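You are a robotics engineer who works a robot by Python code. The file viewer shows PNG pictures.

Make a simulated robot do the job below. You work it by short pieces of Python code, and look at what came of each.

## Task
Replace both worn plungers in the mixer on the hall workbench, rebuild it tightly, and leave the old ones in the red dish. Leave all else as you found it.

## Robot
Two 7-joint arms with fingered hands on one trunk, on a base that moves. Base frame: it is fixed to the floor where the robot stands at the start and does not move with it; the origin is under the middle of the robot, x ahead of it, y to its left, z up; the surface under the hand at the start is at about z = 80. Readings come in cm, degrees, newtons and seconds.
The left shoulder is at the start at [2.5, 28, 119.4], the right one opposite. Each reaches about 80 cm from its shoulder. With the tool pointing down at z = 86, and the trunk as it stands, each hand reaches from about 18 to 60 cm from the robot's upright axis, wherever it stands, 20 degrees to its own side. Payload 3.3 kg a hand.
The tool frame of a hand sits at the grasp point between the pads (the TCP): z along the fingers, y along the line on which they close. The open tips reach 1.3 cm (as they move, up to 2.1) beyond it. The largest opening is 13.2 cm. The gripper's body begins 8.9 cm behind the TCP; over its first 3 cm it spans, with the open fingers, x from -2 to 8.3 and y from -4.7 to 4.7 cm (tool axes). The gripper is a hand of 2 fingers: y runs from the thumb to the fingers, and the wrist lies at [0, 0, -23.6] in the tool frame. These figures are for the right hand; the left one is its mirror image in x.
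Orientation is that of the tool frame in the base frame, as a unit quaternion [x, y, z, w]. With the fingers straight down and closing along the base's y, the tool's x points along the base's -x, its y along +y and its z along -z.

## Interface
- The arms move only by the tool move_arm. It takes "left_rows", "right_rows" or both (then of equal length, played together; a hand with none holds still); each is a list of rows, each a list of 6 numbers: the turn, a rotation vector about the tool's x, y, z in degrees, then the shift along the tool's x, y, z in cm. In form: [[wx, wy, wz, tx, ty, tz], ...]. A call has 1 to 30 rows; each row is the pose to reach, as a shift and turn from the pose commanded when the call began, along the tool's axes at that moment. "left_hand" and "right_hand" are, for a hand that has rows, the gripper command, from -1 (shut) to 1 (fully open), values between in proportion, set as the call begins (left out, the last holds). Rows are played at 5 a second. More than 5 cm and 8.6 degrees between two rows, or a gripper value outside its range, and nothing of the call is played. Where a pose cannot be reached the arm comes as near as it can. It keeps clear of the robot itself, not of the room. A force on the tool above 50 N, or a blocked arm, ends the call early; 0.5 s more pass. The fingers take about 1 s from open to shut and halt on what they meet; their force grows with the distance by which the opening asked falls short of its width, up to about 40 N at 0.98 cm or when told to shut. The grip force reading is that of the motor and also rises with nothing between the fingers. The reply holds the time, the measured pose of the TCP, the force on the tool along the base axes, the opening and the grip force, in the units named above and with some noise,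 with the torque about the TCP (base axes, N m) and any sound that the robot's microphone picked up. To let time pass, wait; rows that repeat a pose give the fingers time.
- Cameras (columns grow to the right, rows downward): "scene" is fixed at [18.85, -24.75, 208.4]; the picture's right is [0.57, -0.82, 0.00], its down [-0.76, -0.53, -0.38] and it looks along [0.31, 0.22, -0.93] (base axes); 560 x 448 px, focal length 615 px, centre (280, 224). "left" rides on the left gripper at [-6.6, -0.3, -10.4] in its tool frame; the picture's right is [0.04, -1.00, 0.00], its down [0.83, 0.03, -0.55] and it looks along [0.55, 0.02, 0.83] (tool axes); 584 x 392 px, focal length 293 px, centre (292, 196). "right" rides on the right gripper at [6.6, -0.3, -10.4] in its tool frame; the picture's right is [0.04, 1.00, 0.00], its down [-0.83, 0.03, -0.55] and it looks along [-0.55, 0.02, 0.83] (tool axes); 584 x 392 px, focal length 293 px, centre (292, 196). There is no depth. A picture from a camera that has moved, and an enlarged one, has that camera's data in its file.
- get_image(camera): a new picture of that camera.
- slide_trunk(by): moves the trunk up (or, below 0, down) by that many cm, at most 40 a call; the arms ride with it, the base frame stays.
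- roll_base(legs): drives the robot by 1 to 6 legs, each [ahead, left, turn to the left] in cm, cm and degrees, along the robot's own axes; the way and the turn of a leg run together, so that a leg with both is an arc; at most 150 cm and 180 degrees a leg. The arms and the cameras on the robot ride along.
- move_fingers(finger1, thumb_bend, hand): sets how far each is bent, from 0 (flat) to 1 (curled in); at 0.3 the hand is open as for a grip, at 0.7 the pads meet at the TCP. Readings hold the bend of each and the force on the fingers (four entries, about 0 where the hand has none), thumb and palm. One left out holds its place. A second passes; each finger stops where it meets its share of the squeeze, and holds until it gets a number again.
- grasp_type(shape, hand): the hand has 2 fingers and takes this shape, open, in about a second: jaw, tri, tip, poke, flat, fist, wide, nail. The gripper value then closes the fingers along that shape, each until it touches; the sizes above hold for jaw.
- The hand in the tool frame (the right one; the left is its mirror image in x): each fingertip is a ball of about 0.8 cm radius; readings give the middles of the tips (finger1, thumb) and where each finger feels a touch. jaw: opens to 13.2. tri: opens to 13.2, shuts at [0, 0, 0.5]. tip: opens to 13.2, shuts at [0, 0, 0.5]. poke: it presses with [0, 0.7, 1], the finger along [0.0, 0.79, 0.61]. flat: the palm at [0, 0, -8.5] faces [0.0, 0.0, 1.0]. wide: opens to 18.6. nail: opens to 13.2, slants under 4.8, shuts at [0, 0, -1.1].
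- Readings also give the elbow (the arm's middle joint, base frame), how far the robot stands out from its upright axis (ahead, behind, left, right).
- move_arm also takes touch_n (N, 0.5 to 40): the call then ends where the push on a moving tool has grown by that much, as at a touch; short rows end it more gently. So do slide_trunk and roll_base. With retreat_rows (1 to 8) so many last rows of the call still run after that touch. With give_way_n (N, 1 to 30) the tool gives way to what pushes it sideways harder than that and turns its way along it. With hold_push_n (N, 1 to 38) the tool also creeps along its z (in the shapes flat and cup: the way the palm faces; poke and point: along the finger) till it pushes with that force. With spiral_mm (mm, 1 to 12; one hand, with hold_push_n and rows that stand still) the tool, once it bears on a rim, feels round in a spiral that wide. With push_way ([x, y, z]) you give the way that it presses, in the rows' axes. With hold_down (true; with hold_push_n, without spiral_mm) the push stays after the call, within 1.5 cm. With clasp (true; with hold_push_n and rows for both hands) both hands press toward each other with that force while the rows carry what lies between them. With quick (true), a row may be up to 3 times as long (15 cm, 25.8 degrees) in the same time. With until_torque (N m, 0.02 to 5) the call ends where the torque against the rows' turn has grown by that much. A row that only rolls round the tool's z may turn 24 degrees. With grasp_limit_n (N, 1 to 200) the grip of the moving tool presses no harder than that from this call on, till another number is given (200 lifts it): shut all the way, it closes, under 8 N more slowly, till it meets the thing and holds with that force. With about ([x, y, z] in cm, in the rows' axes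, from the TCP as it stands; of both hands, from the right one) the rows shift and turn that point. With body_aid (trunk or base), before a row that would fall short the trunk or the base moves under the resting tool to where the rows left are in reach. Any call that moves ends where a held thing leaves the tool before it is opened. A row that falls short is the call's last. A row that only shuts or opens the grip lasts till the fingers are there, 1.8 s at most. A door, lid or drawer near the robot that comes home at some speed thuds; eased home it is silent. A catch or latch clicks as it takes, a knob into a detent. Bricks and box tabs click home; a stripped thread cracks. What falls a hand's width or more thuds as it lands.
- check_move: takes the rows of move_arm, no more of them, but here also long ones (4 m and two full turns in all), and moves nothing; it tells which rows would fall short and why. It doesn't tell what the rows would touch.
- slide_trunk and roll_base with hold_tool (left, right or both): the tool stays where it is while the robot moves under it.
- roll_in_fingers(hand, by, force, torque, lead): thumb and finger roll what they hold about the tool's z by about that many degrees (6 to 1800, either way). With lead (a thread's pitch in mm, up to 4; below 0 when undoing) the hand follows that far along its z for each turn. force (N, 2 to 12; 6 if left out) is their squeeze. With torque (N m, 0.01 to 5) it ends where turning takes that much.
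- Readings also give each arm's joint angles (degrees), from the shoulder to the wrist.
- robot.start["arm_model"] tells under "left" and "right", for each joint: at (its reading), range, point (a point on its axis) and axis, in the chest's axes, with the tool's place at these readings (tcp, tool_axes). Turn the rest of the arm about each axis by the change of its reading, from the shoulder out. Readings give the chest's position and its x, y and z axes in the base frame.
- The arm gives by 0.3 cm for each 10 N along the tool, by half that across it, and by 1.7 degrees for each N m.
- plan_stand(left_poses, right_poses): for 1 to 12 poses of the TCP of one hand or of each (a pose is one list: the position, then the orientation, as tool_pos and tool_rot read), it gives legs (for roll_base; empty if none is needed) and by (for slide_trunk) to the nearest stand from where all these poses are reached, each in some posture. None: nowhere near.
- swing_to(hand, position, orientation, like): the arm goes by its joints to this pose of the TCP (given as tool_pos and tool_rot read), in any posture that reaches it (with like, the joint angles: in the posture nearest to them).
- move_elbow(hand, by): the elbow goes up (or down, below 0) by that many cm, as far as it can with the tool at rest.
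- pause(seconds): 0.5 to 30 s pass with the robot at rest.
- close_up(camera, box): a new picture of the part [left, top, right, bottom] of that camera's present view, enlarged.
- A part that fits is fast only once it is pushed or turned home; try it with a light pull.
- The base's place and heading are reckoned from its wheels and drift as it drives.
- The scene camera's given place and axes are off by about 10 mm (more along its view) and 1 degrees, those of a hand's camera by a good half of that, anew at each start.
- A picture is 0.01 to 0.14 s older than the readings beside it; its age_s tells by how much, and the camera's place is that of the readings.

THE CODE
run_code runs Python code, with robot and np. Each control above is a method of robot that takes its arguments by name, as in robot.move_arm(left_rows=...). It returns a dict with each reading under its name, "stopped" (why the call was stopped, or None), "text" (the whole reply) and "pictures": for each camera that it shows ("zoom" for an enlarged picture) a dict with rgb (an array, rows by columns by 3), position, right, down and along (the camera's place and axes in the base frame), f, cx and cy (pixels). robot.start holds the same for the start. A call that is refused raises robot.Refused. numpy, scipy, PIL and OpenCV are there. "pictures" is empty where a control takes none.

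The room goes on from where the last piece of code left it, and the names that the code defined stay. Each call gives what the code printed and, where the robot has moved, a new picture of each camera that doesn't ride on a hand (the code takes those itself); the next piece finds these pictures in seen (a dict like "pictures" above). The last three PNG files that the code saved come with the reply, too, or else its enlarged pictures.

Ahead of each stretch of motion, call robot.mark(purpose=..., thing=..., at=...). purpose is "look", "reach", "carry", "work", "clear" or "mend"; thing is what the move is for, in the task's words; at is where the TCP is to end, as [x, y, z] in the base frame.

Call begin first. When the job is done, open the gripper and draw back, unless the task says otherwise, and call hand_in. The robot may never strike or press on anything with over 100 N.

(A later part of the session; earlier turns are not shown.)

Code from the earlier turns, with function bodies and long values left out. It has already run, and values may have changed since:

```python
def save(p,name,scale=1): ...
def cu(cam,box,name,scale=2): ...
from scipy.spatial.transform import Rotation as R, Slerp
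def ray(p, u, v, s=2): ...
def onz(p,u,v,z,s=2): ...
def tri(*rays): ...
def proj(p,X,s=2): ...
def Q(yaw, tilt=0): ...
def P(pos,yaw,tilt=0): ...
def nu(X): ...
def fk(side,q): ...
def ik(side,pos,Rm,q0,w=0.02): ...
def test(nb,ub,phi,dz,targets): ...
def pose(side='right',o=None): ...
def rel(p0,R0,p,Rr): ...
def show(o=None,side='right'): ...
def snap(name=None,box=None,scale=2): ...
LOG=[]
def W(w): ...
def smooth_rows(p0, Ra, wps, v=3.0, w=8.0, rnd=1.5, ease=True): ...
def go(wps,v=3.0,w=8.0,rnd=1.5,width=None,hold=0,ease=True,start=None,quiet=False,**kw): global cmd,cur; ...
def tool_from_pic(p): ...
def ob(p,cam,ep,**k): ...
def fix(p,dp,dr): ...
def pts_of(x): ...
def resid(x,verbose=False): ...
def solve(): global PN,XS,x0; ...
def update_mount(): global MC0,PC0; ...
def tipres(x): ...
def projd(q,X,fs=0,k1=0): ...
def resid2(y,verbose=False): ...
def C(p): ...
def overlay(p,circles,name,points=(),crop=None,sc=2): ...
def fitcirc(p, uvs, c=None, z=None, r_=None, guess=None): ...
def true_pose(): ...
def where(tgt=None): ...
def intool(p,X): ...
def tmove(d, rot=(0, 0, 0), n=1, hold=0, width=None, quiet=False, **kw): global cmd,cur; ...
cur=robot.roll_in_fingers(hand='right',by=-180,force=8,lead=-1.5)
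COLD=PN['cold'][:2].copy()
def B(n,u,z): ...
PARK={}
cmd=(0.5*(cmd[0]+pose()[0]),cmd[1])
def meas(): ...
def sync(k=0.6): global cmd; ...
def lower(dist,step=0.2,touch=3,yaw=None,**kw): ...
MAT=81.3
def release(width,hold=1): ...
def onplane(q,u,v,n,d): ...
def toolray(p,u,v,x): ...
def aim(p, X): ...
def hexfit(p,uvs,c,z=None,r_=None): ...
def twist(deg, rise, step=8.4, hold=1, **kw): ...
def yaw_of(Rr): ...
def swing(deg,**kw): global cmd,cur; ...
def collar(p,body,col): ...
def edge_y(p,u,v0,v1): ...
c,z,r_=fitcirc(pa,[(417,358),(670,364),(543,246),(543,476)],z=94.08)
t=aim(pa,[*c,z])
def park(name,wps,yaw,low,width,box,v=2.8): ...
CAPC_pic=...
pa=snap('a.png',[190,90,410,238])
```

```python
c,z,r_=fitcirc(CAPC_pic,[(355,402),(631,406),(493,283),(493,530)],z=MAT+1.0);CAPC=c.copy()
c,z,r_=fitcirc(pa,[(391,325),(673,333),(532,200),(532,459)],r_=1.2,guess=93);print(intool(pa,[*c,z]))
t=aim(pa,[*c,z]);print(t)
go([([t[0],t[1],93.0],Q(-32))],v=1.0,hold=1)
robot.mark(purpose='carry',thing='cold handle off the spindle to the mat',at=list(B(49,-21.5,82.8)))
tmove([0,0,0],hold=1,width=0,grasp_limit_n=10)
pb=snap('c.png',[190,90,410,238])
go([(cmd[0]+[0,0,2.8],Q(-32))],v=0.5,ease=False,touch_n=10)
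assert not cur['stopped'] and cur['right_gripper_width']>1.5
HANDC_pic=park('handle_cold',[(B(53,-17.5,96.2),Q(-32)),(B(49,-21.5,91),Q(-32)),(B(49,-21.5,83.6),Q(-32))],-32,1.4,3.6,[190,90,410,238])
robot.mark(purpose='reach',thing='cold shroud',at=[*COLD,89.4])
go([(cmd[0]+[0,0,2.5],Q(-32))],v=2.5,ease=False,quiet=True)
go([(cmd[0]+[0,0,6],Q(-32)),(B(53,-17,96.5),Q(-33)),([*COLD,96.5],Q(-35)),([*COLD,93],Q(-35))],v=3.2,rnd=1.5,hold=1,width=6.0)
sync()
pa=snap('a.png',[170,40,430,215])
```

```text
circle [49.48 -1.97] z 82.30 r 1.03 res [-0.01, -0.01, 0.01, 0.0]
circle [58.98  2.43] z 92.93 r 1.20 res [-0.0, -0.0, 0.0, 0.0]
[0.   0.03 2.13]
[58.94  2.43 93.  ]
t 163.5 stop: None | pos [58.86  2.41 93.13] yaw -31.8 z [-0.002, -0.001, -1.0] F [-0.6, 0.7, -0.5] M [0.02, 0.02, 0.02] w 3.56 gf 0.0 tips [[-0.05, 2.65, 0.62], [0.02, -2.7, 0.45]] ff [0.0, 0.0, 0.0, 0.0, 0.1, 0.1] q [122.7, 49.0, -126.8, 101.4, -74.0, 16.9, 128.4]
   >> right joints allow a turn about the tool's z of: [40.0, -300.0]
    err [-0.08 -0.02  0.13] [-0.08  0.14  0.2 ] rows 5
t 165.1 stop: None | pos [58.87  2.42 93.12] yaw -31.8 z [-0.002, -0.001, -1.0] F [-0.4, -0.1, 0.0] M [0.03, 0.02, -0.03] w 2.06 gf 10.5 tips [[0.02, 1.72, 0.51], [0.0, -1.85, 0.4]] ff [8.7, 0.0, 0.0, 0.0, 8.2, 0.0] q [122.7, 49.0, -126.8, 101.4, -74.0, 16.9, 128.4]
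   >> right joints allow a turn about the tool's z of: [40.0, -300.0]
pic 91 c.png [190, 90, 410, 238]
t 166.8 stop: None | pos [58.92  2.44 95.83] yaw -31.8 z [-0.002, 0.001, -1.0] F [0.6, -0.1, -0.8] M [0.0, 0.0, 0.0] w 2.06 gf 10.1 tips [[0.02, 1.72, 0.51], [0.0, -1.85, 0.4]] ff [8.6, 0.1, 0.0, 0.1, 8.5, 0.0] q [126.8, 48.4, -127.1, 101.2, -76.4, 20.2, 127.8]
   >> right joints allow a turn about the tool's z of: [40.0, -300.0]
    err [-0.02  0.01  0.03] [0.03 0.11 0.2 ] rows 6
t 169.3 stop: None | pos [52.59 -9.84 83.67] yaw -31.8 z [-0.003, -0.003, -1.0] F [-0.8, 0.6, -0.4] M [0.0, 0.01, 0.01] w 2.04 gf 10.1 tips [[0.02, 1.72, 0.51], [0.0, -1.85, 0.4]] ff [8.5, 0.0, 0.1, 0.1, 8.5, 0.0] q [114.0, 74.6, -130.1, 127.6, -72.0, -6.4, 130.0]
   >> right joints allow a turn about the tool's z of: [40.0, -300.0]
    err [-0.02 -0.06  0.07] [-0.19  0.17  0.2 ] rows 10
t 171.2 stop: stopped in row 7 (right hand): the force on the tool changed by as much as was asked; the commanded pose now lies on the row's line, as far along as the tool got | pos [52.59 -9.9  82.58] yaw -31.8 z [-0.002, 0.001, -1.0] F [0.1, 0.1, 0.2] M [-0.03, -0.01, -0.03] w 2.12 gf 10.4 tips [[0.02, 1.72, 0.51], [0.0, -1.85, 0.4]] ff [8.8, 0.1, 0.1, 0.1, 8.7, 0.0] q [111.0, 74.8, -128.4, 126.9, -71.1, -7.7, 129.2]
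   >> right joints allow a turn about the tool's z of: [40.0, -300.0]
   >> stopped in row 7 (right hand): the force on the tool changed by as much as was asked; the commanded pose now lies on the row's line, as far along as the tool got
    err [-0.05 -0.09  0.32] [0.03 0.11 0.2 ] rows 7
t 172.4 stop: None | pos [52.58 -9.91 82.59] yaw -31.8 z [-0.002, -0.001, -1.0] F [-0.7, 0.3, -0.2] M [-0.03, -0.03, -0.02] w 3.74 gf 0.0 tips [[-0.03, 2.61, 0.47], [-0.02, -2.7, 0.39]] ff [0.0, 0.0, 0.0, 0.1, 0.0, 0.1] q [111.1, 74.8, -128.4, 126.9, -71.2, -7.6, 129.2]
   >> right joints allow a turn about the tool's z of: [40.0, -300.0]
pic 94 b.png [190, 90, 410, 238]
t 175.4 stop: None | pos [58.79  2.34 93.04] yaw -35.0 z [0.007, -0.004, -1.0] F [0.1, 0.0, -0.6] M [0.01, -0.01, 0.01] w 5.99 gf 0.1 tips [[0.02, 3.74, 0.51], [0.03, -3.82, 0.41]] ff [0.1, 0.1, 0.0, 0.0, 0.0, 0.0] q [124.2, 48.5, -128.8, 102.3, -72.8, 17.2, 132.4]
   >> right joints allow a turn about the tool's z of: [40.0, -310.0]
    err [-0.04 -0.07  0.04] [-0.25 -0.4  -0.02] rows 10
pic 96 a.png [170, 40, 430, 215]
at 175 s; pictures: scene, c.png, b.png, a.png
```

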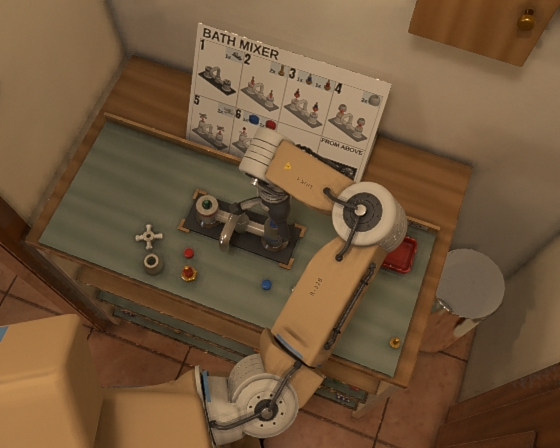

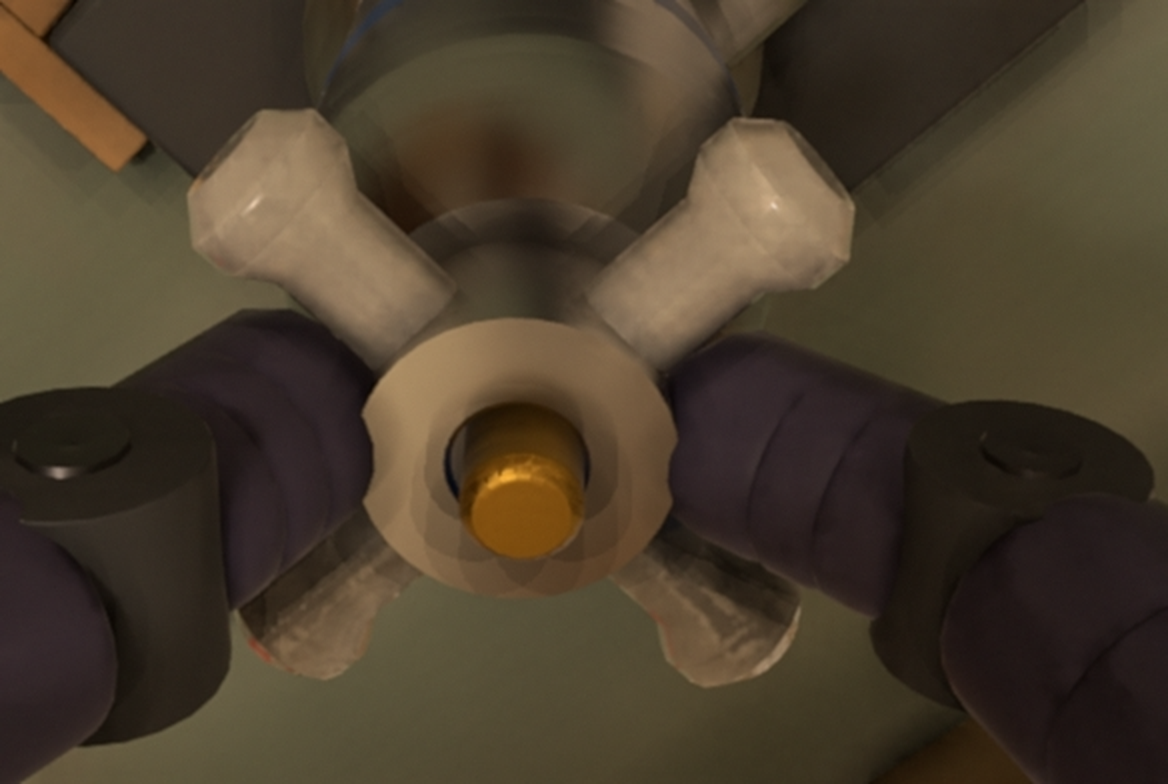

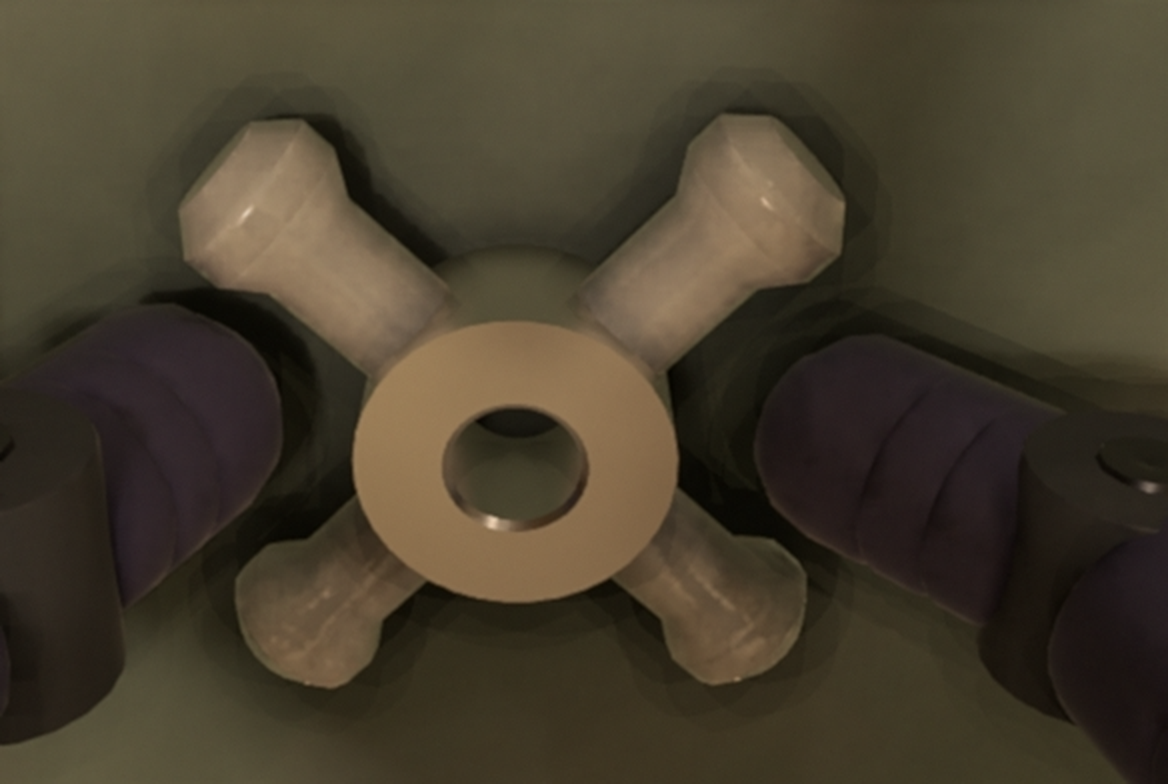

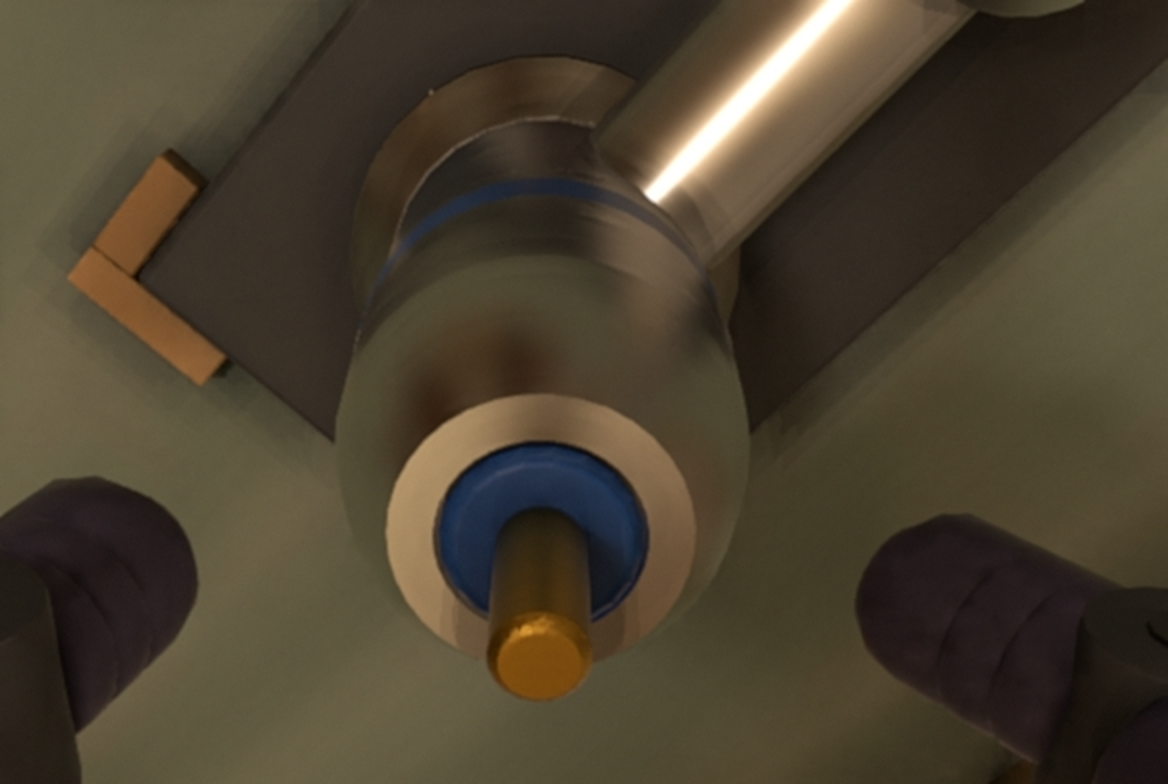

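```python
c,z,r_=fitcirc(HANDC_pic,[(352,460),(679,462),(516,320),(516,603)],r_=1.2,guess=83);HANDC=c.copy()
c,z,r_=fitcirc(pa,[(387,530),(696,534),(541,393),(440,430),(640,432),(455,645),(635,640)],z=91.5);print(intool(pa,[*c,z]))
t=aim(pa,[*c,z]);print(t)
print(robot.check_move(right_rows=[rel(*cmd,B(43.5,-13.5,92),Q(13)),rel(*cmd,B(43.5,-13.5,82.5),Q(13))])['text'])
go([([t[0],t[1],89.45],Q(-35))],v=1.6,hold=1)
robot.mark(purpose='carry',thing='cold shroud off the tap to the mat',at=list(B(43.5,-13.5,82.7)))
tmove([0,0,0],hold=1,width=0,grasp_limit_n=12)
go([(cmd[0]+[0,0,2.0],Q(-35))],v=0.5,ease=False,touch_n=8)
assert not cur['stopped'] and cur['right_gripper_width']>3.5
SHRC_pic=park('shroud_cold',[([cmd[0][0],cmd[0][1],97.3],Q(-35)),(B(50,-13,97.3),Q(-10)),(B(43.5,-13.5,91),Q(13)),(B(43.5,-13.5,83.6),Q(13))],13,1.4,5.8,[140,70,440,272],v=2.6)
robot.mark(purpose='reach',thing='cold headgear',at=[*COLD,89.7])
go([(cmd[0]+[0,0,8],Q(13)),(B(50,-13,96.8),Q(-10)),([*COLD,96.8],Q(-47)),([*COLD,93],Q(-47))],v=3.2,rnd=1.5,hold=1)
sync()
pa=snap('a.png',[170,40,430,215])
```

```text
circle [52.67 -9.94] z 82.60 r 1.20 res [0.0, 0.0, -0.0, -0.0]
circle [58.96  2.37] z 91.50 r 1.48 res [0.01, 0.02, 0.02, -0.01, -0.03, -0.01, -0.01]
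[-0.08  0.05  1.56]
[58.93  2.37 91.47]
every row is in reach
right fingertips at the last pose, as now bent (base frame): [[44.6, 0.6, 82.0], [46.2, -6.8, 82.1]]
t 176.6 stop: None | pos [58.89  2.37 89.55] yaw -35.5 z [0.005, -0.004, -1.0] F [-0.6, -0.4, 0.1] M [-0.01, 0.01, 0.02] w 5.99 gf 0.2 tips [[0.02, 3.74, 0.51], [0.03, -3.82, 0.41]] ff [0.0, 0.0, 0.2, 0.0, 0.0, 0.1] q [118.6, 48.8, -129.1, 101.5, -69.0, 13.2, 132.8]
   >> right joints allow a turn about the tool's z of: [40.0, -310.0]
    err [-0.04  0.    0.1 ] [-0.21 -0.29 -0.53] rows 5
t 178.2 stop: None | pos [58.91  2.39 89.54] yaw -35.5 z [0.005, -0.004, -1.0] F [-0.6, 0.8, 0.2] M [-0.03, 0.0, 0.01] w 4.0 gf 11.6 tips [[0.02, 2.69, 0.49], [0.02, -2.85, 0.39]] ff [10.2, 0.1, 0.0, 0.1, 9.8, 0.0] q [118.6, 48.8, -129.1, 101.4, -69.0, 13.1, 132.8]
   >> right joints allow a turn about the tool's z of: [40.0, -310.0]
t 179.5 stop: None | pos [58.85  2.4  91.44] yaw -35.5 z [0.005, -0.004, -1.0] F [-0.3, 0.1, -0.1] M [0.03, 0.04, -0.01] w 3.99 gf 11.9 tips [[0.02, 2.69, 0.49], [0.02, -2.85, 0.39]] ff [10.9, 0.1, 0.0, 0.0, 11.0, 0.1] q [121.3, 48.9, -128.0, 101.8, -71.8, 15.2, 132.6]
   >> right joints allow a turn about the tool's z of: [40.0, -300.0]
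    err [-0.08  0.03 -0.01] [-0.21 -0.29 -0.53] rows 4
t 182.5 stop: None | pos [45.44 -3.03 83.62] yaw 12.7 z [0.002, -0.002, -1.0] F [0.2, 0.2, -1.1] M [-0.01, -0.03, 0.01] w 3.99 gf 12.0 tips [[0.02, 2.69, 0.49], [0.02, -2.85, 0.39]] ff [10.9, 0.0, 0.1, 0.0, 10.7, 0.0] q [108.3, 53.1, -126.8, 136.6, -66.6, -9.7, 113.8]
   >> right joints allow a turn about the tool's z of: [50.0, -280.0]
    err [0.01 0.21 0.02] [-0.1  -0.13 -0.26] rows 13
t 184.5 stop: stopped in row 7 (right hand): the force on the tool changed by as much as was asked; the commanded pose now lies on the row's line, as far along as the tool got | pos [45.37 -3.13 82.61] yaw 12.6 z [-0.0, 0.004, -1.0] F [0.1, -0.4, 1.1] M [-0.01, 0.02, -0.02] w 4.01 gf 12.0 tips [[0.02, 2.69, 0.49], [0.02, -2.85, 0.39]] ff [11.8, 0.0, 0.1, 0.1, 10.9, 0.1] q [104.8, 54.1, -123.7, 136.0, -68.1, -11.0, 113.1]
   >> right joints allow a turn about the tool's z of: [60.0, -280.0]
   >> stopped in row 7 (right hand): the force on the tool changed by as much as was asked; the commanded pose now lies on the row's line, as far along as the tool got
    err [-0.09  0.03  0.41] [ 0.23  0.03 -0.37] rows 8
t 186.2 stop: None | pos [45.36 -3.1  82.61] yaw 12.6 z [-0.0, 0.004, -1.0] F [-0.2, -0.6, 0.7] M [0.04, 0.0, 0.01] w 5.89 gf 0.0 tips [[0.05, 3.82, 0.51], [0.04, -3.67, 0.47]] ff [0.5, 0.1, 0.0, 0.1, 0.0, 0.1] q [104.8, 54.0, -123.7, 136.0, -68.1, -11.0, 113.1]
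   >> right joints allow a turn about the tool's z of: [60.0, -280.0]
pic 99 b.png [140, 70, 440, 272]
t 189.4 stop: None | pos [58.61  2.43 93.01] yaw -46.8 z [0.0, 0.0, -1.0] F [-0.4, 0.1, -0.6] M [0.0, -0.01, -0.02] w 5.83 gf 0.2 tips [[-0.01, 3.68, 0.47], [0.04, -3.67, 0.47]] ff [0.0, 0.1, 0.0, 0.0, 0.1, 0.1] q [123.3, 49.1, -126.6, 102.1, -74.3, 17.1, 143.8]
   >> right joints allow a turn about the tool's z of: [30.0, -320.0]
    err [-0.22  0.02  0.01] [0.   0.   0.23] rows 14
pic 101 a.png [170, 40, 430, 215]
at 189 s; pictures: scene, b.png, a.png
```

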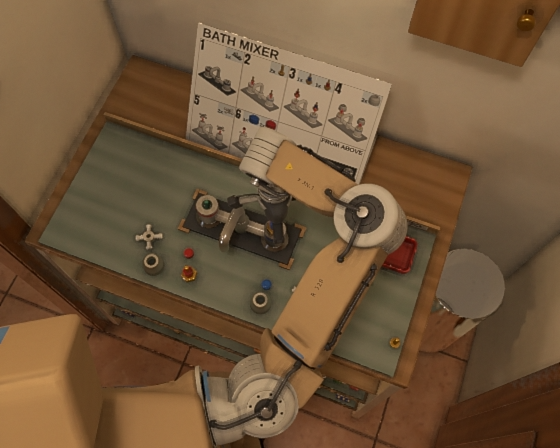

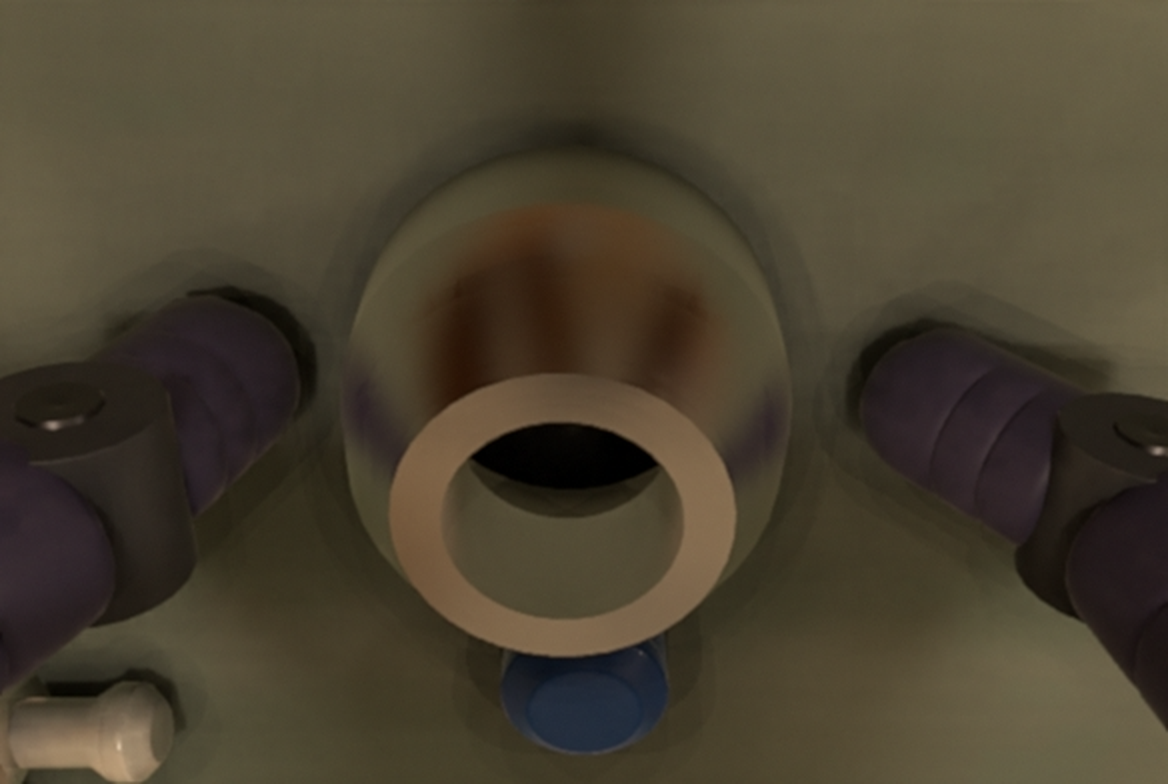

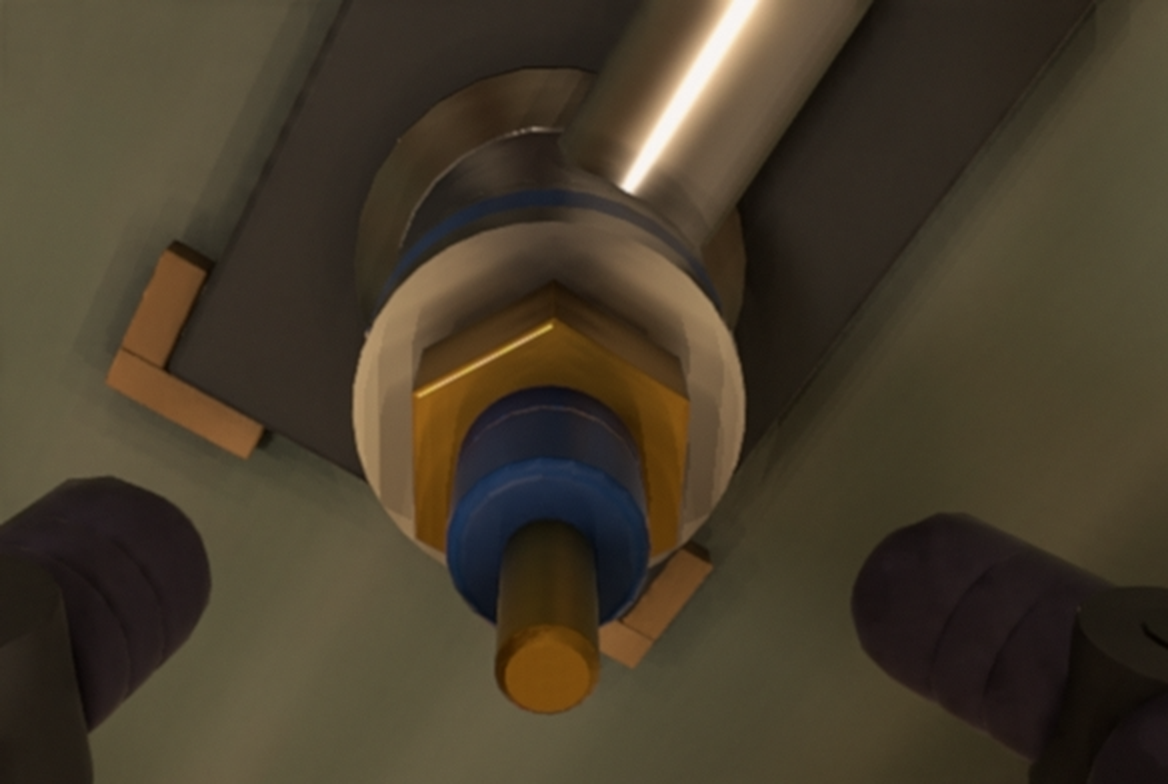

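```python
c,z,r_=fitcirc(SHRC_pic,[(389,513),(737,516),(563,372),(563,657)],r_=1.49,guess=85);SHRC=c.copy()
cB,z,r_=fitcirc(pa,[(353,408),(746,412),(550,220),(400,285),(690,275),(400,530),(700,525)],r_=2.3,z=88.17);print(intool(pa,[*cB,z]))
_,zh,rh,ah=hexfit(pa,[(415,393),(554,318),(689,400),(416,538),(680,544)],cB)
t=aim(pa,[*cB,89.7]);print(t)
go([([t[0],t[1],89.65],Q(-47))],v=1.6,hold=1,width=4.2)
robot.mark(purpose='work',thing='unscrew the cold headgear',at=[*COLD,90.3])
tmove([0,0,0],hold=1,width=0,grasp_limit_n=200)
pb=snap('a.png',[170,70,430,245])
tmove([0,0,-0.01],rot=(0,0,-42),n=8,hold=0,until_torque=1.2)
pc=snap('b.png',[170,70,430,245])
```

```text
circle [45.53 -3.29] z 84.55 r 1.49 res [-0.0, -0.0, 0.0, 0.0]
circle [58.78  2.35] z 88.17 r 2.30 res [0.01, 0.02, -0.0, 0.01, 0.02, 0.03, 0.0]
[-0.14  0.13  4.78]
circle [58.78  2.35] z 89.66 r 1.69 res [-0.02, 0.01, 0.0, -0.01, 0.01]
corners [-167.77  133.3    74.51 -107.22   15.03] -> corner dir 13.6; grip yaw (flats) 13.6 mod 60
[58.88  2.39 89.73]
t 190.7 stop: None | pos [58.98  2.53 89.65] yaw -46.8 z [0.0, 0.0, -1.0] F [-0.7, -0.6, 0.8] M [0.0, -0.02, -0.01] w 4.25 gf 0.0 tips [[-0.04, 2.83, 0.6], [-0.01, -3.0, 0.42]] ff [0.0, 0.1, 0.1, 0.0, 0.0, 0.1] q [119.2, 48.6, -129.0, 101.0, -69.2, 14.0, 143.8]
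   >> right joints allow a turn about the tool's z of: [30.0, -320.0]
    err [0.1  0.14 0.  ] [0.   0.   0.23] rows 5
t 192.0 stop: None | pos [58.9   2.53 89.6 ] yaw -46.8 z [-0.001, 0.003, -1.0] F [-3.0, 0.8, -0.2] M [0.08, -0.03, 0.01] w 2.93 gf 40.4 tips [[0.0, 2.14, 0.43], [0.05, -2.22, 0.4]] ff [36.5, 0.0, 0.0, 0.0, 37.2, 0.0] q [119.0, 48.7, -129.0, 101.2, -69.1, 13.9, 143.9]
   >> right joints allow a turn about the tool's z of: [30.0, -320.0]
pic 102 a.png [170, 70, 430, 245]
t 194.0 stop: None | pos [59.08  2.49 89.49] yaw -4.9 z [0.004, -0.002, -1.0] F [0.4, -2.5, 0.1] M [0.03, -0.01, -0.02] w 2.93 gf 40.1 tips [[0.0, 2.14, 0.43], [0.04, -2.1, 0.32]] ff [35.9, 0.0, 0.0, 0.0, 38.1, 0.0] q [120.1, 48.3, -129.9, 101.3, -69.1, 14.3, 102.4]
   >> right joints allow a turn about the tool's z of: [70.0, -270.0]
pic 103 b.png [170, 70, 430, 245]
at 194 s; pictures: scene, a.png, b.png
```

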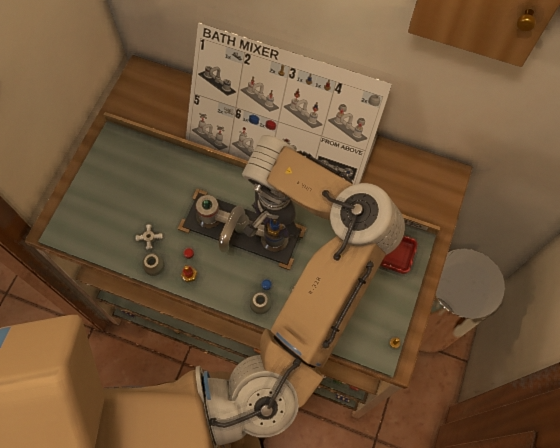

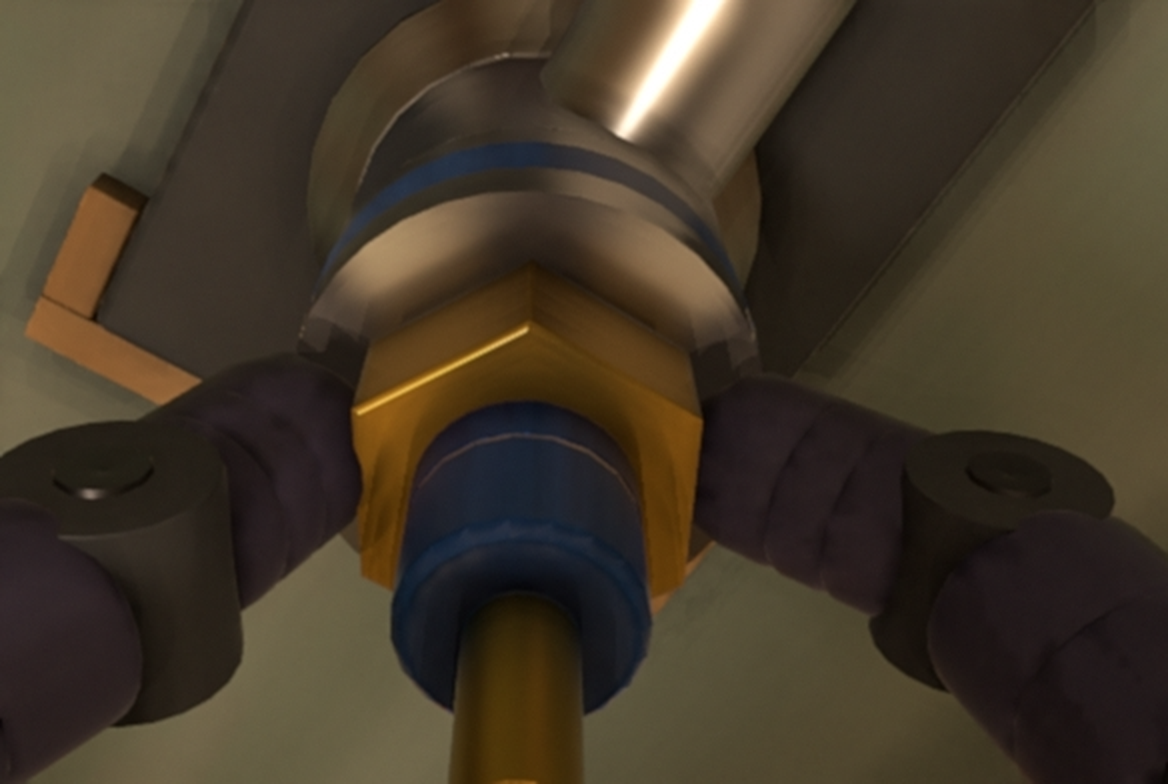

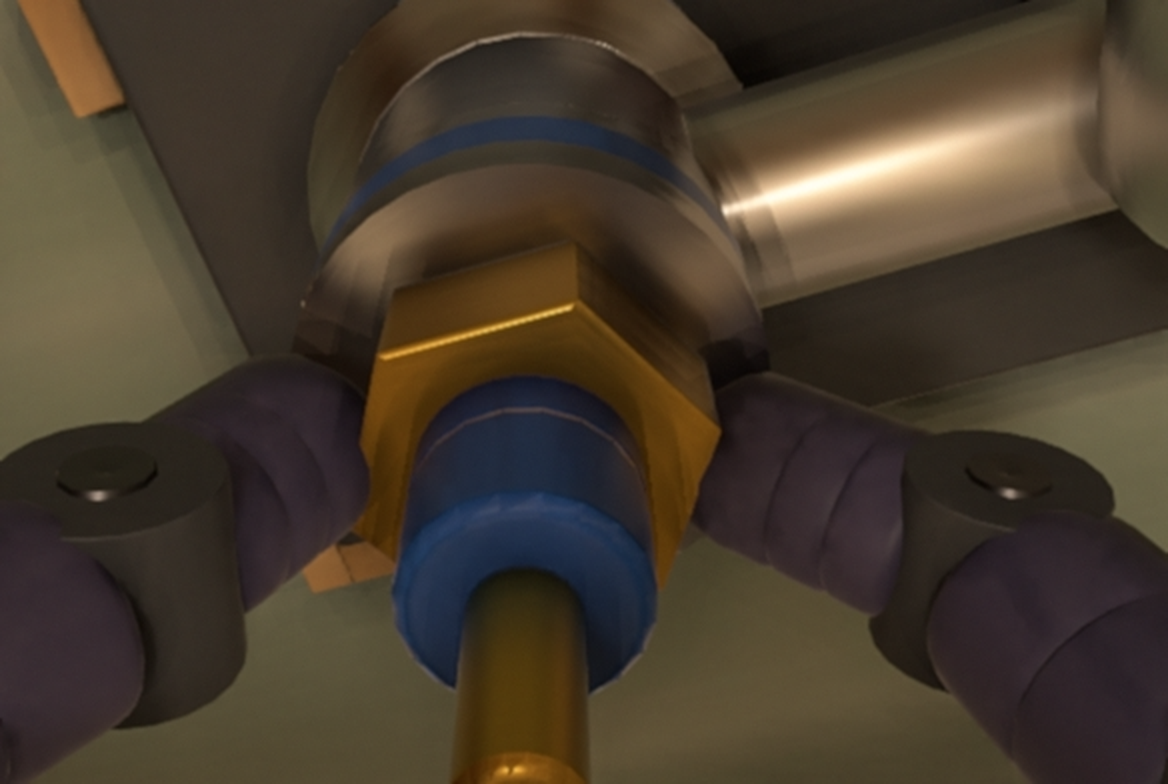

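```python
def stroke(deg,rise,step=15,**kw):
    global cur,cmd
    def mk(step,rise):
        n=int(np.ceil(abs(deg)/step))+1;wts=np.ones(n);wts[0]=0.6;wts[-1]=0.4;s=np.cumsum(wts)/wts.sum()
        return [[0,0,float(-deg*k),0,0,float(-rise*k)] for k in s]
    try: cur=robot.move_arm(right_rows=mk(step,rise),**kw)
    except robot.Refused as e:
        print('refused:',e);rise=0;cur=robot.move_arm(right_rows=mk(step,0),**kw)
    LOG.append(cur)
    if cur['stopped'] or 'hold_push_n' in kw: cmd=pose()
    else: cmd=(cmd[0]+cmd[1].apply([0,0,-rise]),cmd[1]*R.from_rotvec([0,0,-np.radians(deg)]))
    show()
_,zh,_,ah=hexfit(pc,[(379,356),(577,301),(721,430),(354,528)],None,z=89.68)
stroke(255,0.15,until_torque=0.6,grasp_limit_n=25,right_hand=-1)
pc=snap('b.png',[170,70,430,245])
```

```text
circle [58.87  2.49] z 89.68 r 1.66 res [0.01, -0.01, 0.01, -0.01]
corners [-135.76  163.68  102.65  -74.73] -> corner dir -16.0; grip yaw (flats) 44.0 mod 60
t 198.0 stop: None | pos [59.    2.34 89.72] yaw -109.6 z [-0.001, -0.008, -1.0] F [-2.4, -3.3, -0.7] M [0.0, 0.0, -0.02] w 2.82 gf 24.9 tips [[0.03, 2.11, 0.56], [0.03, -2.17, 0.39]] ff [23.0, 0.1, 0.0, 0.0, 24.7, 0.1] q [120.1, 47.9, -130.2, 100.8, -69.0, 15.0, -153.2]
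   >> right joints allow a turn about the tool's z of: [330.0, -20.0]
pic 104 b.png [170, 70, 430, 245]
at 198 s; pictures: scene, b.png
```

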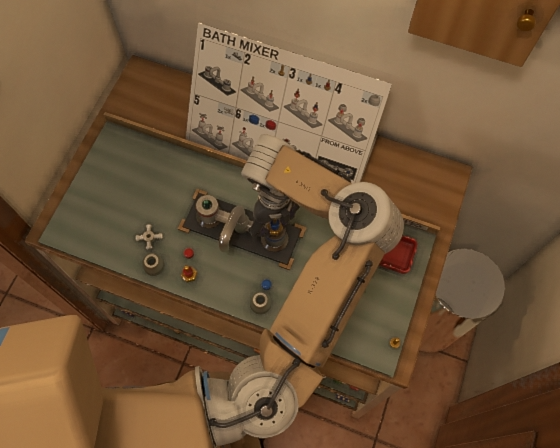

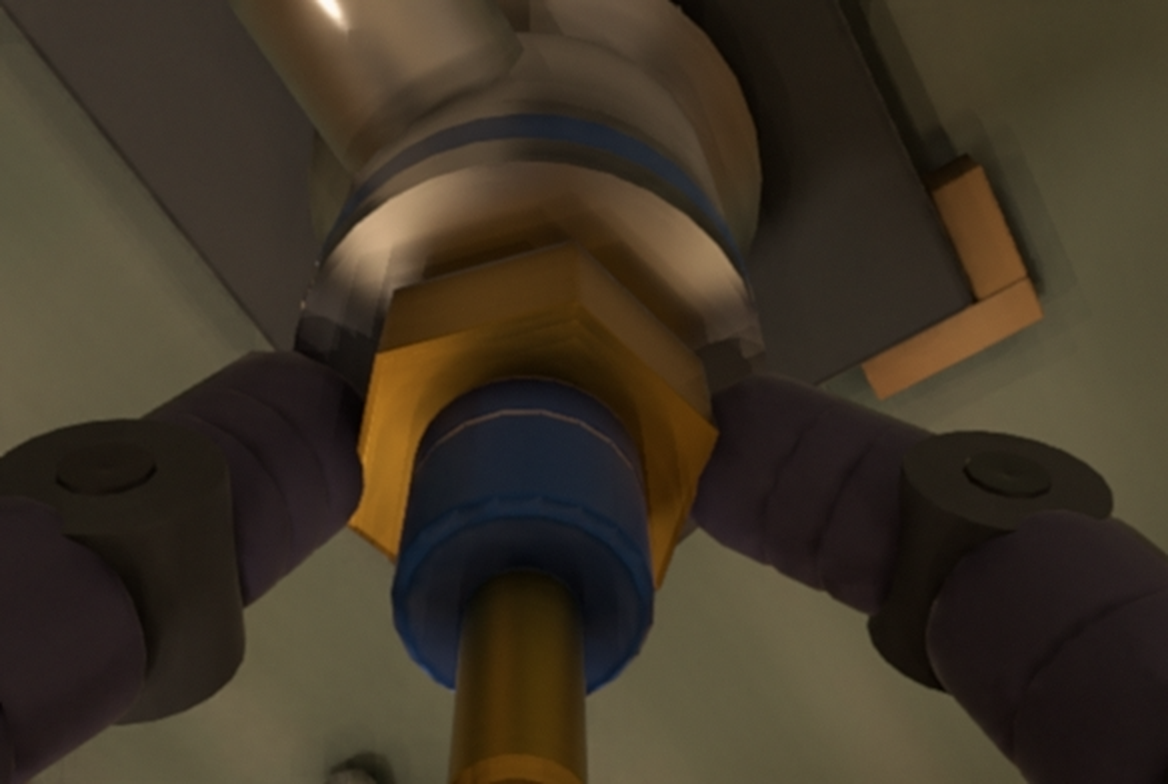

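```python
def back_and_grip(deg,force=25,shift=(0,0,0)):
    tmove(cmd[1].inv().apply(shift),hold=0,width=4.0,quiet=True)
    swing(deg)
    tmove([0,0,0],hold=0,width=0,grasp_limit_n=force)
back_and_grip(-60.7-250.4,shift=(-0.04,-0.05,0.03))
pb=snap('a.png',[170,70,430,245])
stroke(311,0.17,until_torque=0.5)
pc=snap('b.png',[170,70,430,245])
```

```text
t 203.5 stop: None | pos [58.95  2.46 89.84] yaw -61.0 z [-0.003, -0.001, -1.0] F [0.2, 0.3, -0.2] M [0.0, 0.0, -0.02] w 4.07 gf 0.2 tips [[0.03, 2.8, 0.43], [0.04, -2.78, 0.4]] ff [0.0, 0.0, 0.0, 0.0, 0.0, 0.0] q [113.9, 51.1, -118.8, 100.0, -76.6, 11.5, 156.0]
   >> right joints allow a turn about the tool's z of: [10.0, -330.0]
t 204.8 stop: None | pos [58.91  2.43 89.86] yaw -60.8 z [0.001, -0.003, -1.0] F [-0.2, -1.5, -0.8] M [-0.05, -0.03, -0.01] w 3.01 gf 22.6 tips [[-0.01, 2.27, 0.46], [0.03, -2.15, 0.37]] ff [19.6, 0.0, 0.0, 0.1, 20.6, 0.0] q [113.9, 51.2, -118.9, 100.1, -76.6, 11.4, 155.8]
   >> right joints allow a turn about the tool's z of: [10.0, -330.0]
pic 105 a.png [170, 70, 430, 245]
t 209.7 stop: None | pos [58.85  2.36 89.95] yaw -110.0 z [-0.001, -0.006, -1.0] F [-1.7, -3.1, -0.8] M [-0.03, -0.01, -0.01] w 2.98 gf 25.2 tips [[0.01, 2.17, 0.45], [0.03, -2.15, 0.37]] ff [22.6, 0.1, 0.0, 0.0, 22.8, 0.0] q [121.1, 47.8, -131.7, 101.6, -68.0, 15.1, -152.2]
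   >> right joints allow a turn about the tool's z of: [330.0, -20.0]
pic 106 b.png [170, 70, 430, 245]
at 210 s; pictures: scene, a.png, b.png
```

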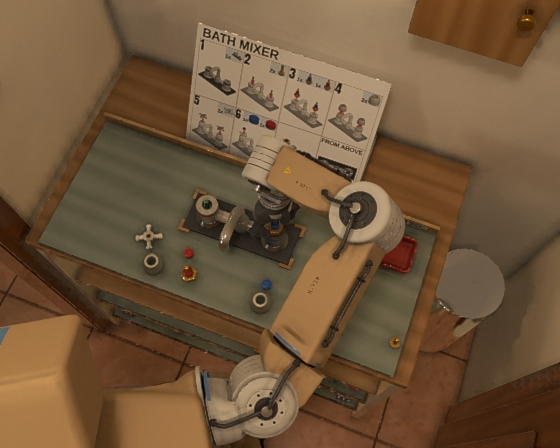

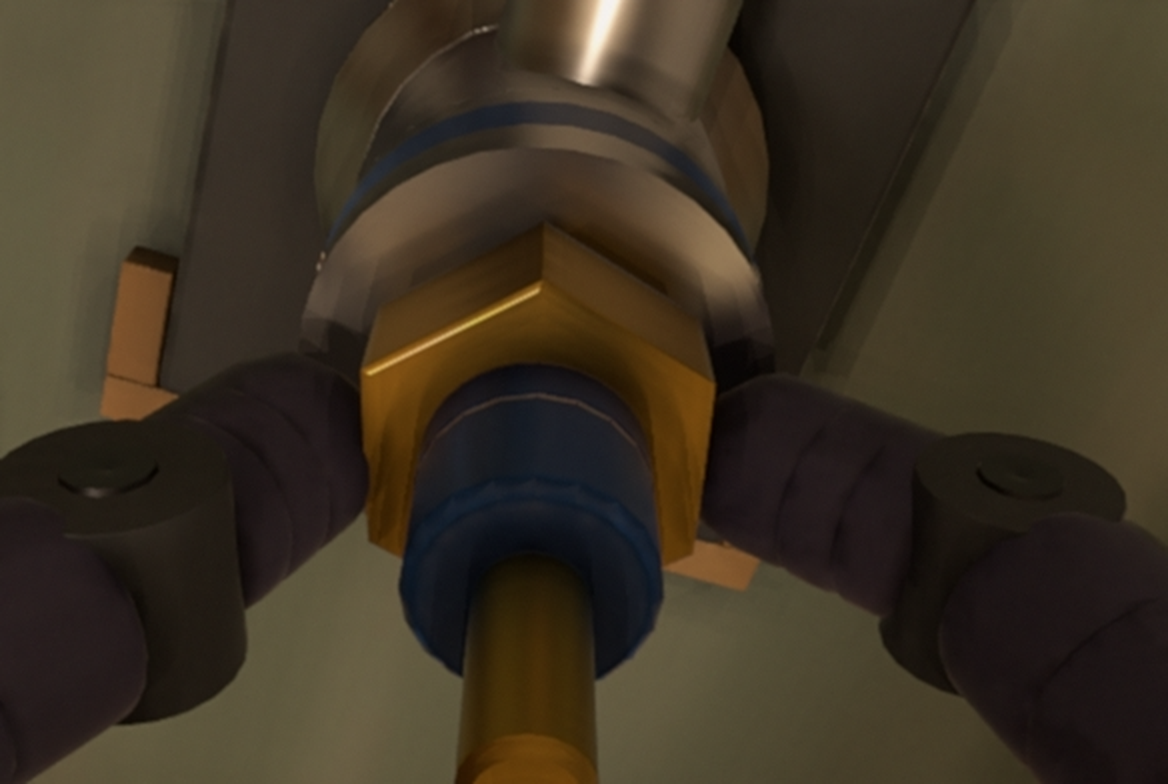

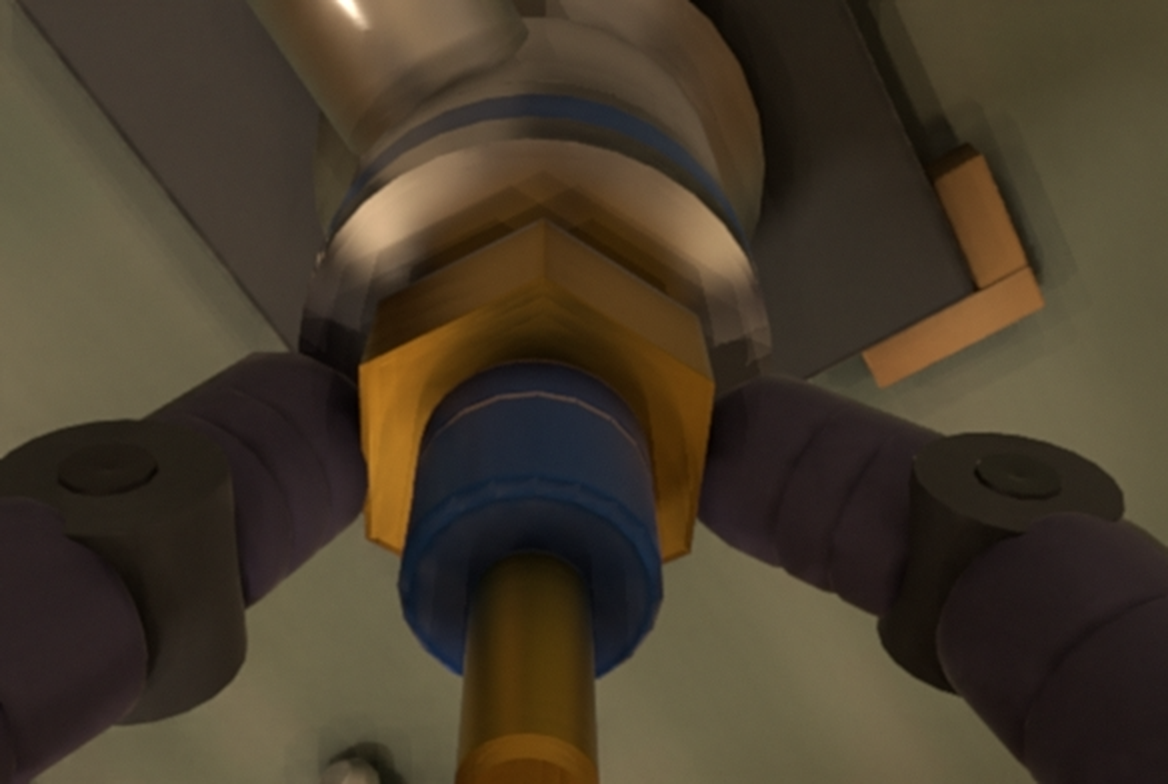

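```python
back_and_grip(-301)
stroke(300,0.167,until_torque=0.5)
pb=snap('a.png',[170,70,430,245])
back_and_grip(-300)
stroke(205,0.16,until_torque=0.5)
pc=snap('b.png',[170,70,430,245])
robot.mark(purpose='carry',thing='cold headgear to the mat',at=list(B(57,-23.5,83.5)))
tmove([0,0,-0.6],n=4,touch_n=5)
pd=snap('c.png',[170,70,430,245])
```

```text
t 215.3 stop: None | pos [58.83  2.37 90.01] yaw -51.2 z [-0.004, -0.003, -1.0] F [0.7, -0.2, 0.5] M [-0.03, 0.02, 0.04] w 4.03 gf 0.1 tips [[-0.03, 2.82, 0.58], [-0.02, -2.76, 0.41]] ff [0.0, 0.1, 0.0, 0.0, 0.0, 0.0] q [115.3, 50.6, -121.5, 100.2, -74.8, 12.3, 146.5]
   >> right joints allow a turn about the tool's z of: [20.0, -320.0]
t 216.6 stop: None | pos [58.91  2.31 89.92] yaw -50.9 z [-0.003, -0.001, -1.0] F [1.6, -2.0, 0.5] M [-0.02, -0.06, 0.01] w 2.99 gf 13.9 tips [[-0.01, 2.19, 0.44], [0.05, -2.19, 0.29]] ff [18.4, 0.0, 0.0, 0.1, 18.3, 0.0] q [115.3, 50.7, -121.6, 100.3, -74.8, 12.2, 146.3]
   >> right joints allow a turn about the tool's z of: [20.0, -320.0]
t 221.3 stop: None | pos [58.85  2.32 90.03] yaw -110.9 z [-0.001, -0.006, -1.0] F [-0.8, -2.9, 0.1] M [0.01, -0.04, -0.01] w 2.97 gf 25.0 tips [[0.0, 2.12, 0.47], [0.05, -2.19, 0.29]] ff [23.1, 0.0, 0.0, 0.0, 23.1, 0.1] q [120.7, 48.4, -130.2, 101.7, -69.2, 14.9, -151.6]
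   >> right joints allow a turn about the tool's z of: [320.0, -20.0]
pic 107 a.png [170, 70, 430, 245]
t 226.1 stop: None | pos [58.95  2.43 90.01] yaw -51.3 z [0.003, 0.001, -1.0] F [0.1, 0.5, -0.4] M [0.01, -0.02, 0.0] w 3.94 gf 0.1 tips [[0.01, 2.8, 0.54], [0.04, -2.72, 0.34]] ff [0.0, 0.0, 0.1, 0.0, 0.0, 0.1] q [115.1, 51.0, -120.3, 100.6, -75.8, 11.9, 146.7]
   >> right joints allow a turn about the tool's z of: [20.0, -320.0]
t 227.0 stop: None | pos [58.91  2.55 90.17] yaw -51.1 z [0.0, 0.0, -1.0] F [-0.3, 0.0, 1.2] M [-0.03, 0.0, -0.01] w 3.04 gf 25.3 tips [[0.0, 2.15, 0.46], [0.03, -2.19, 0.38]] ff [15.3, 0.0, 0.0, 0.0, 15.7, 0.0] q [115.0, 50.9, -120.3, 100.5, -75.7, 11.9, 146.6]
   >> right joints allow a turn about the tool's z of: [20.0, -320.0]
t 230.4 stop: None | pos [58.99  2.36 90.31] yaw 154.1 z [0.0, 0.0, -1.0] F [-1.6, 0.7, 0.4] M [0.03, 0.05, 0.02] w 2.91 gf 25.1 tips [[-0.02, 2.1, 0.41], [0.03, -2.19, 0.38]] ff [22.2, 0.1, 0.0, 0.0, 23.6, 0.0] q [121.6, 48.3, -130.7, 101.6, -69.1, 15.5, -56.8]
   >> right joints allow a turn about the tool's z of: [230.0, -120.0]
pic 108 b.png [170, 70, 430, 245]
t 231.5 stop: None | pos [59.05  2.3  90.92] yaw 153.9 z [0.0, 0.0, -1.0] F [0.1, 0.4, -1.5] M [0.01, -0.03, -0.01] w 2.91 gf 25.0 tips [[-0.07, 2.25, 0.44], [0.03, -2.19, 0.38]] ff [22.7, 0.0, 0.0, 0.1, 22.8, 0.0] q [122.3, 48.3, -130.4, 101.5, -69.9, 16.1, -56.7]
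   >> right joints allow a turn about the tool's z of: [230.0, -120.0]
pic 109 c.png [170, 70, 430, 245]
at 232 s; pictures: scene, a.png, b.png, c.png
```

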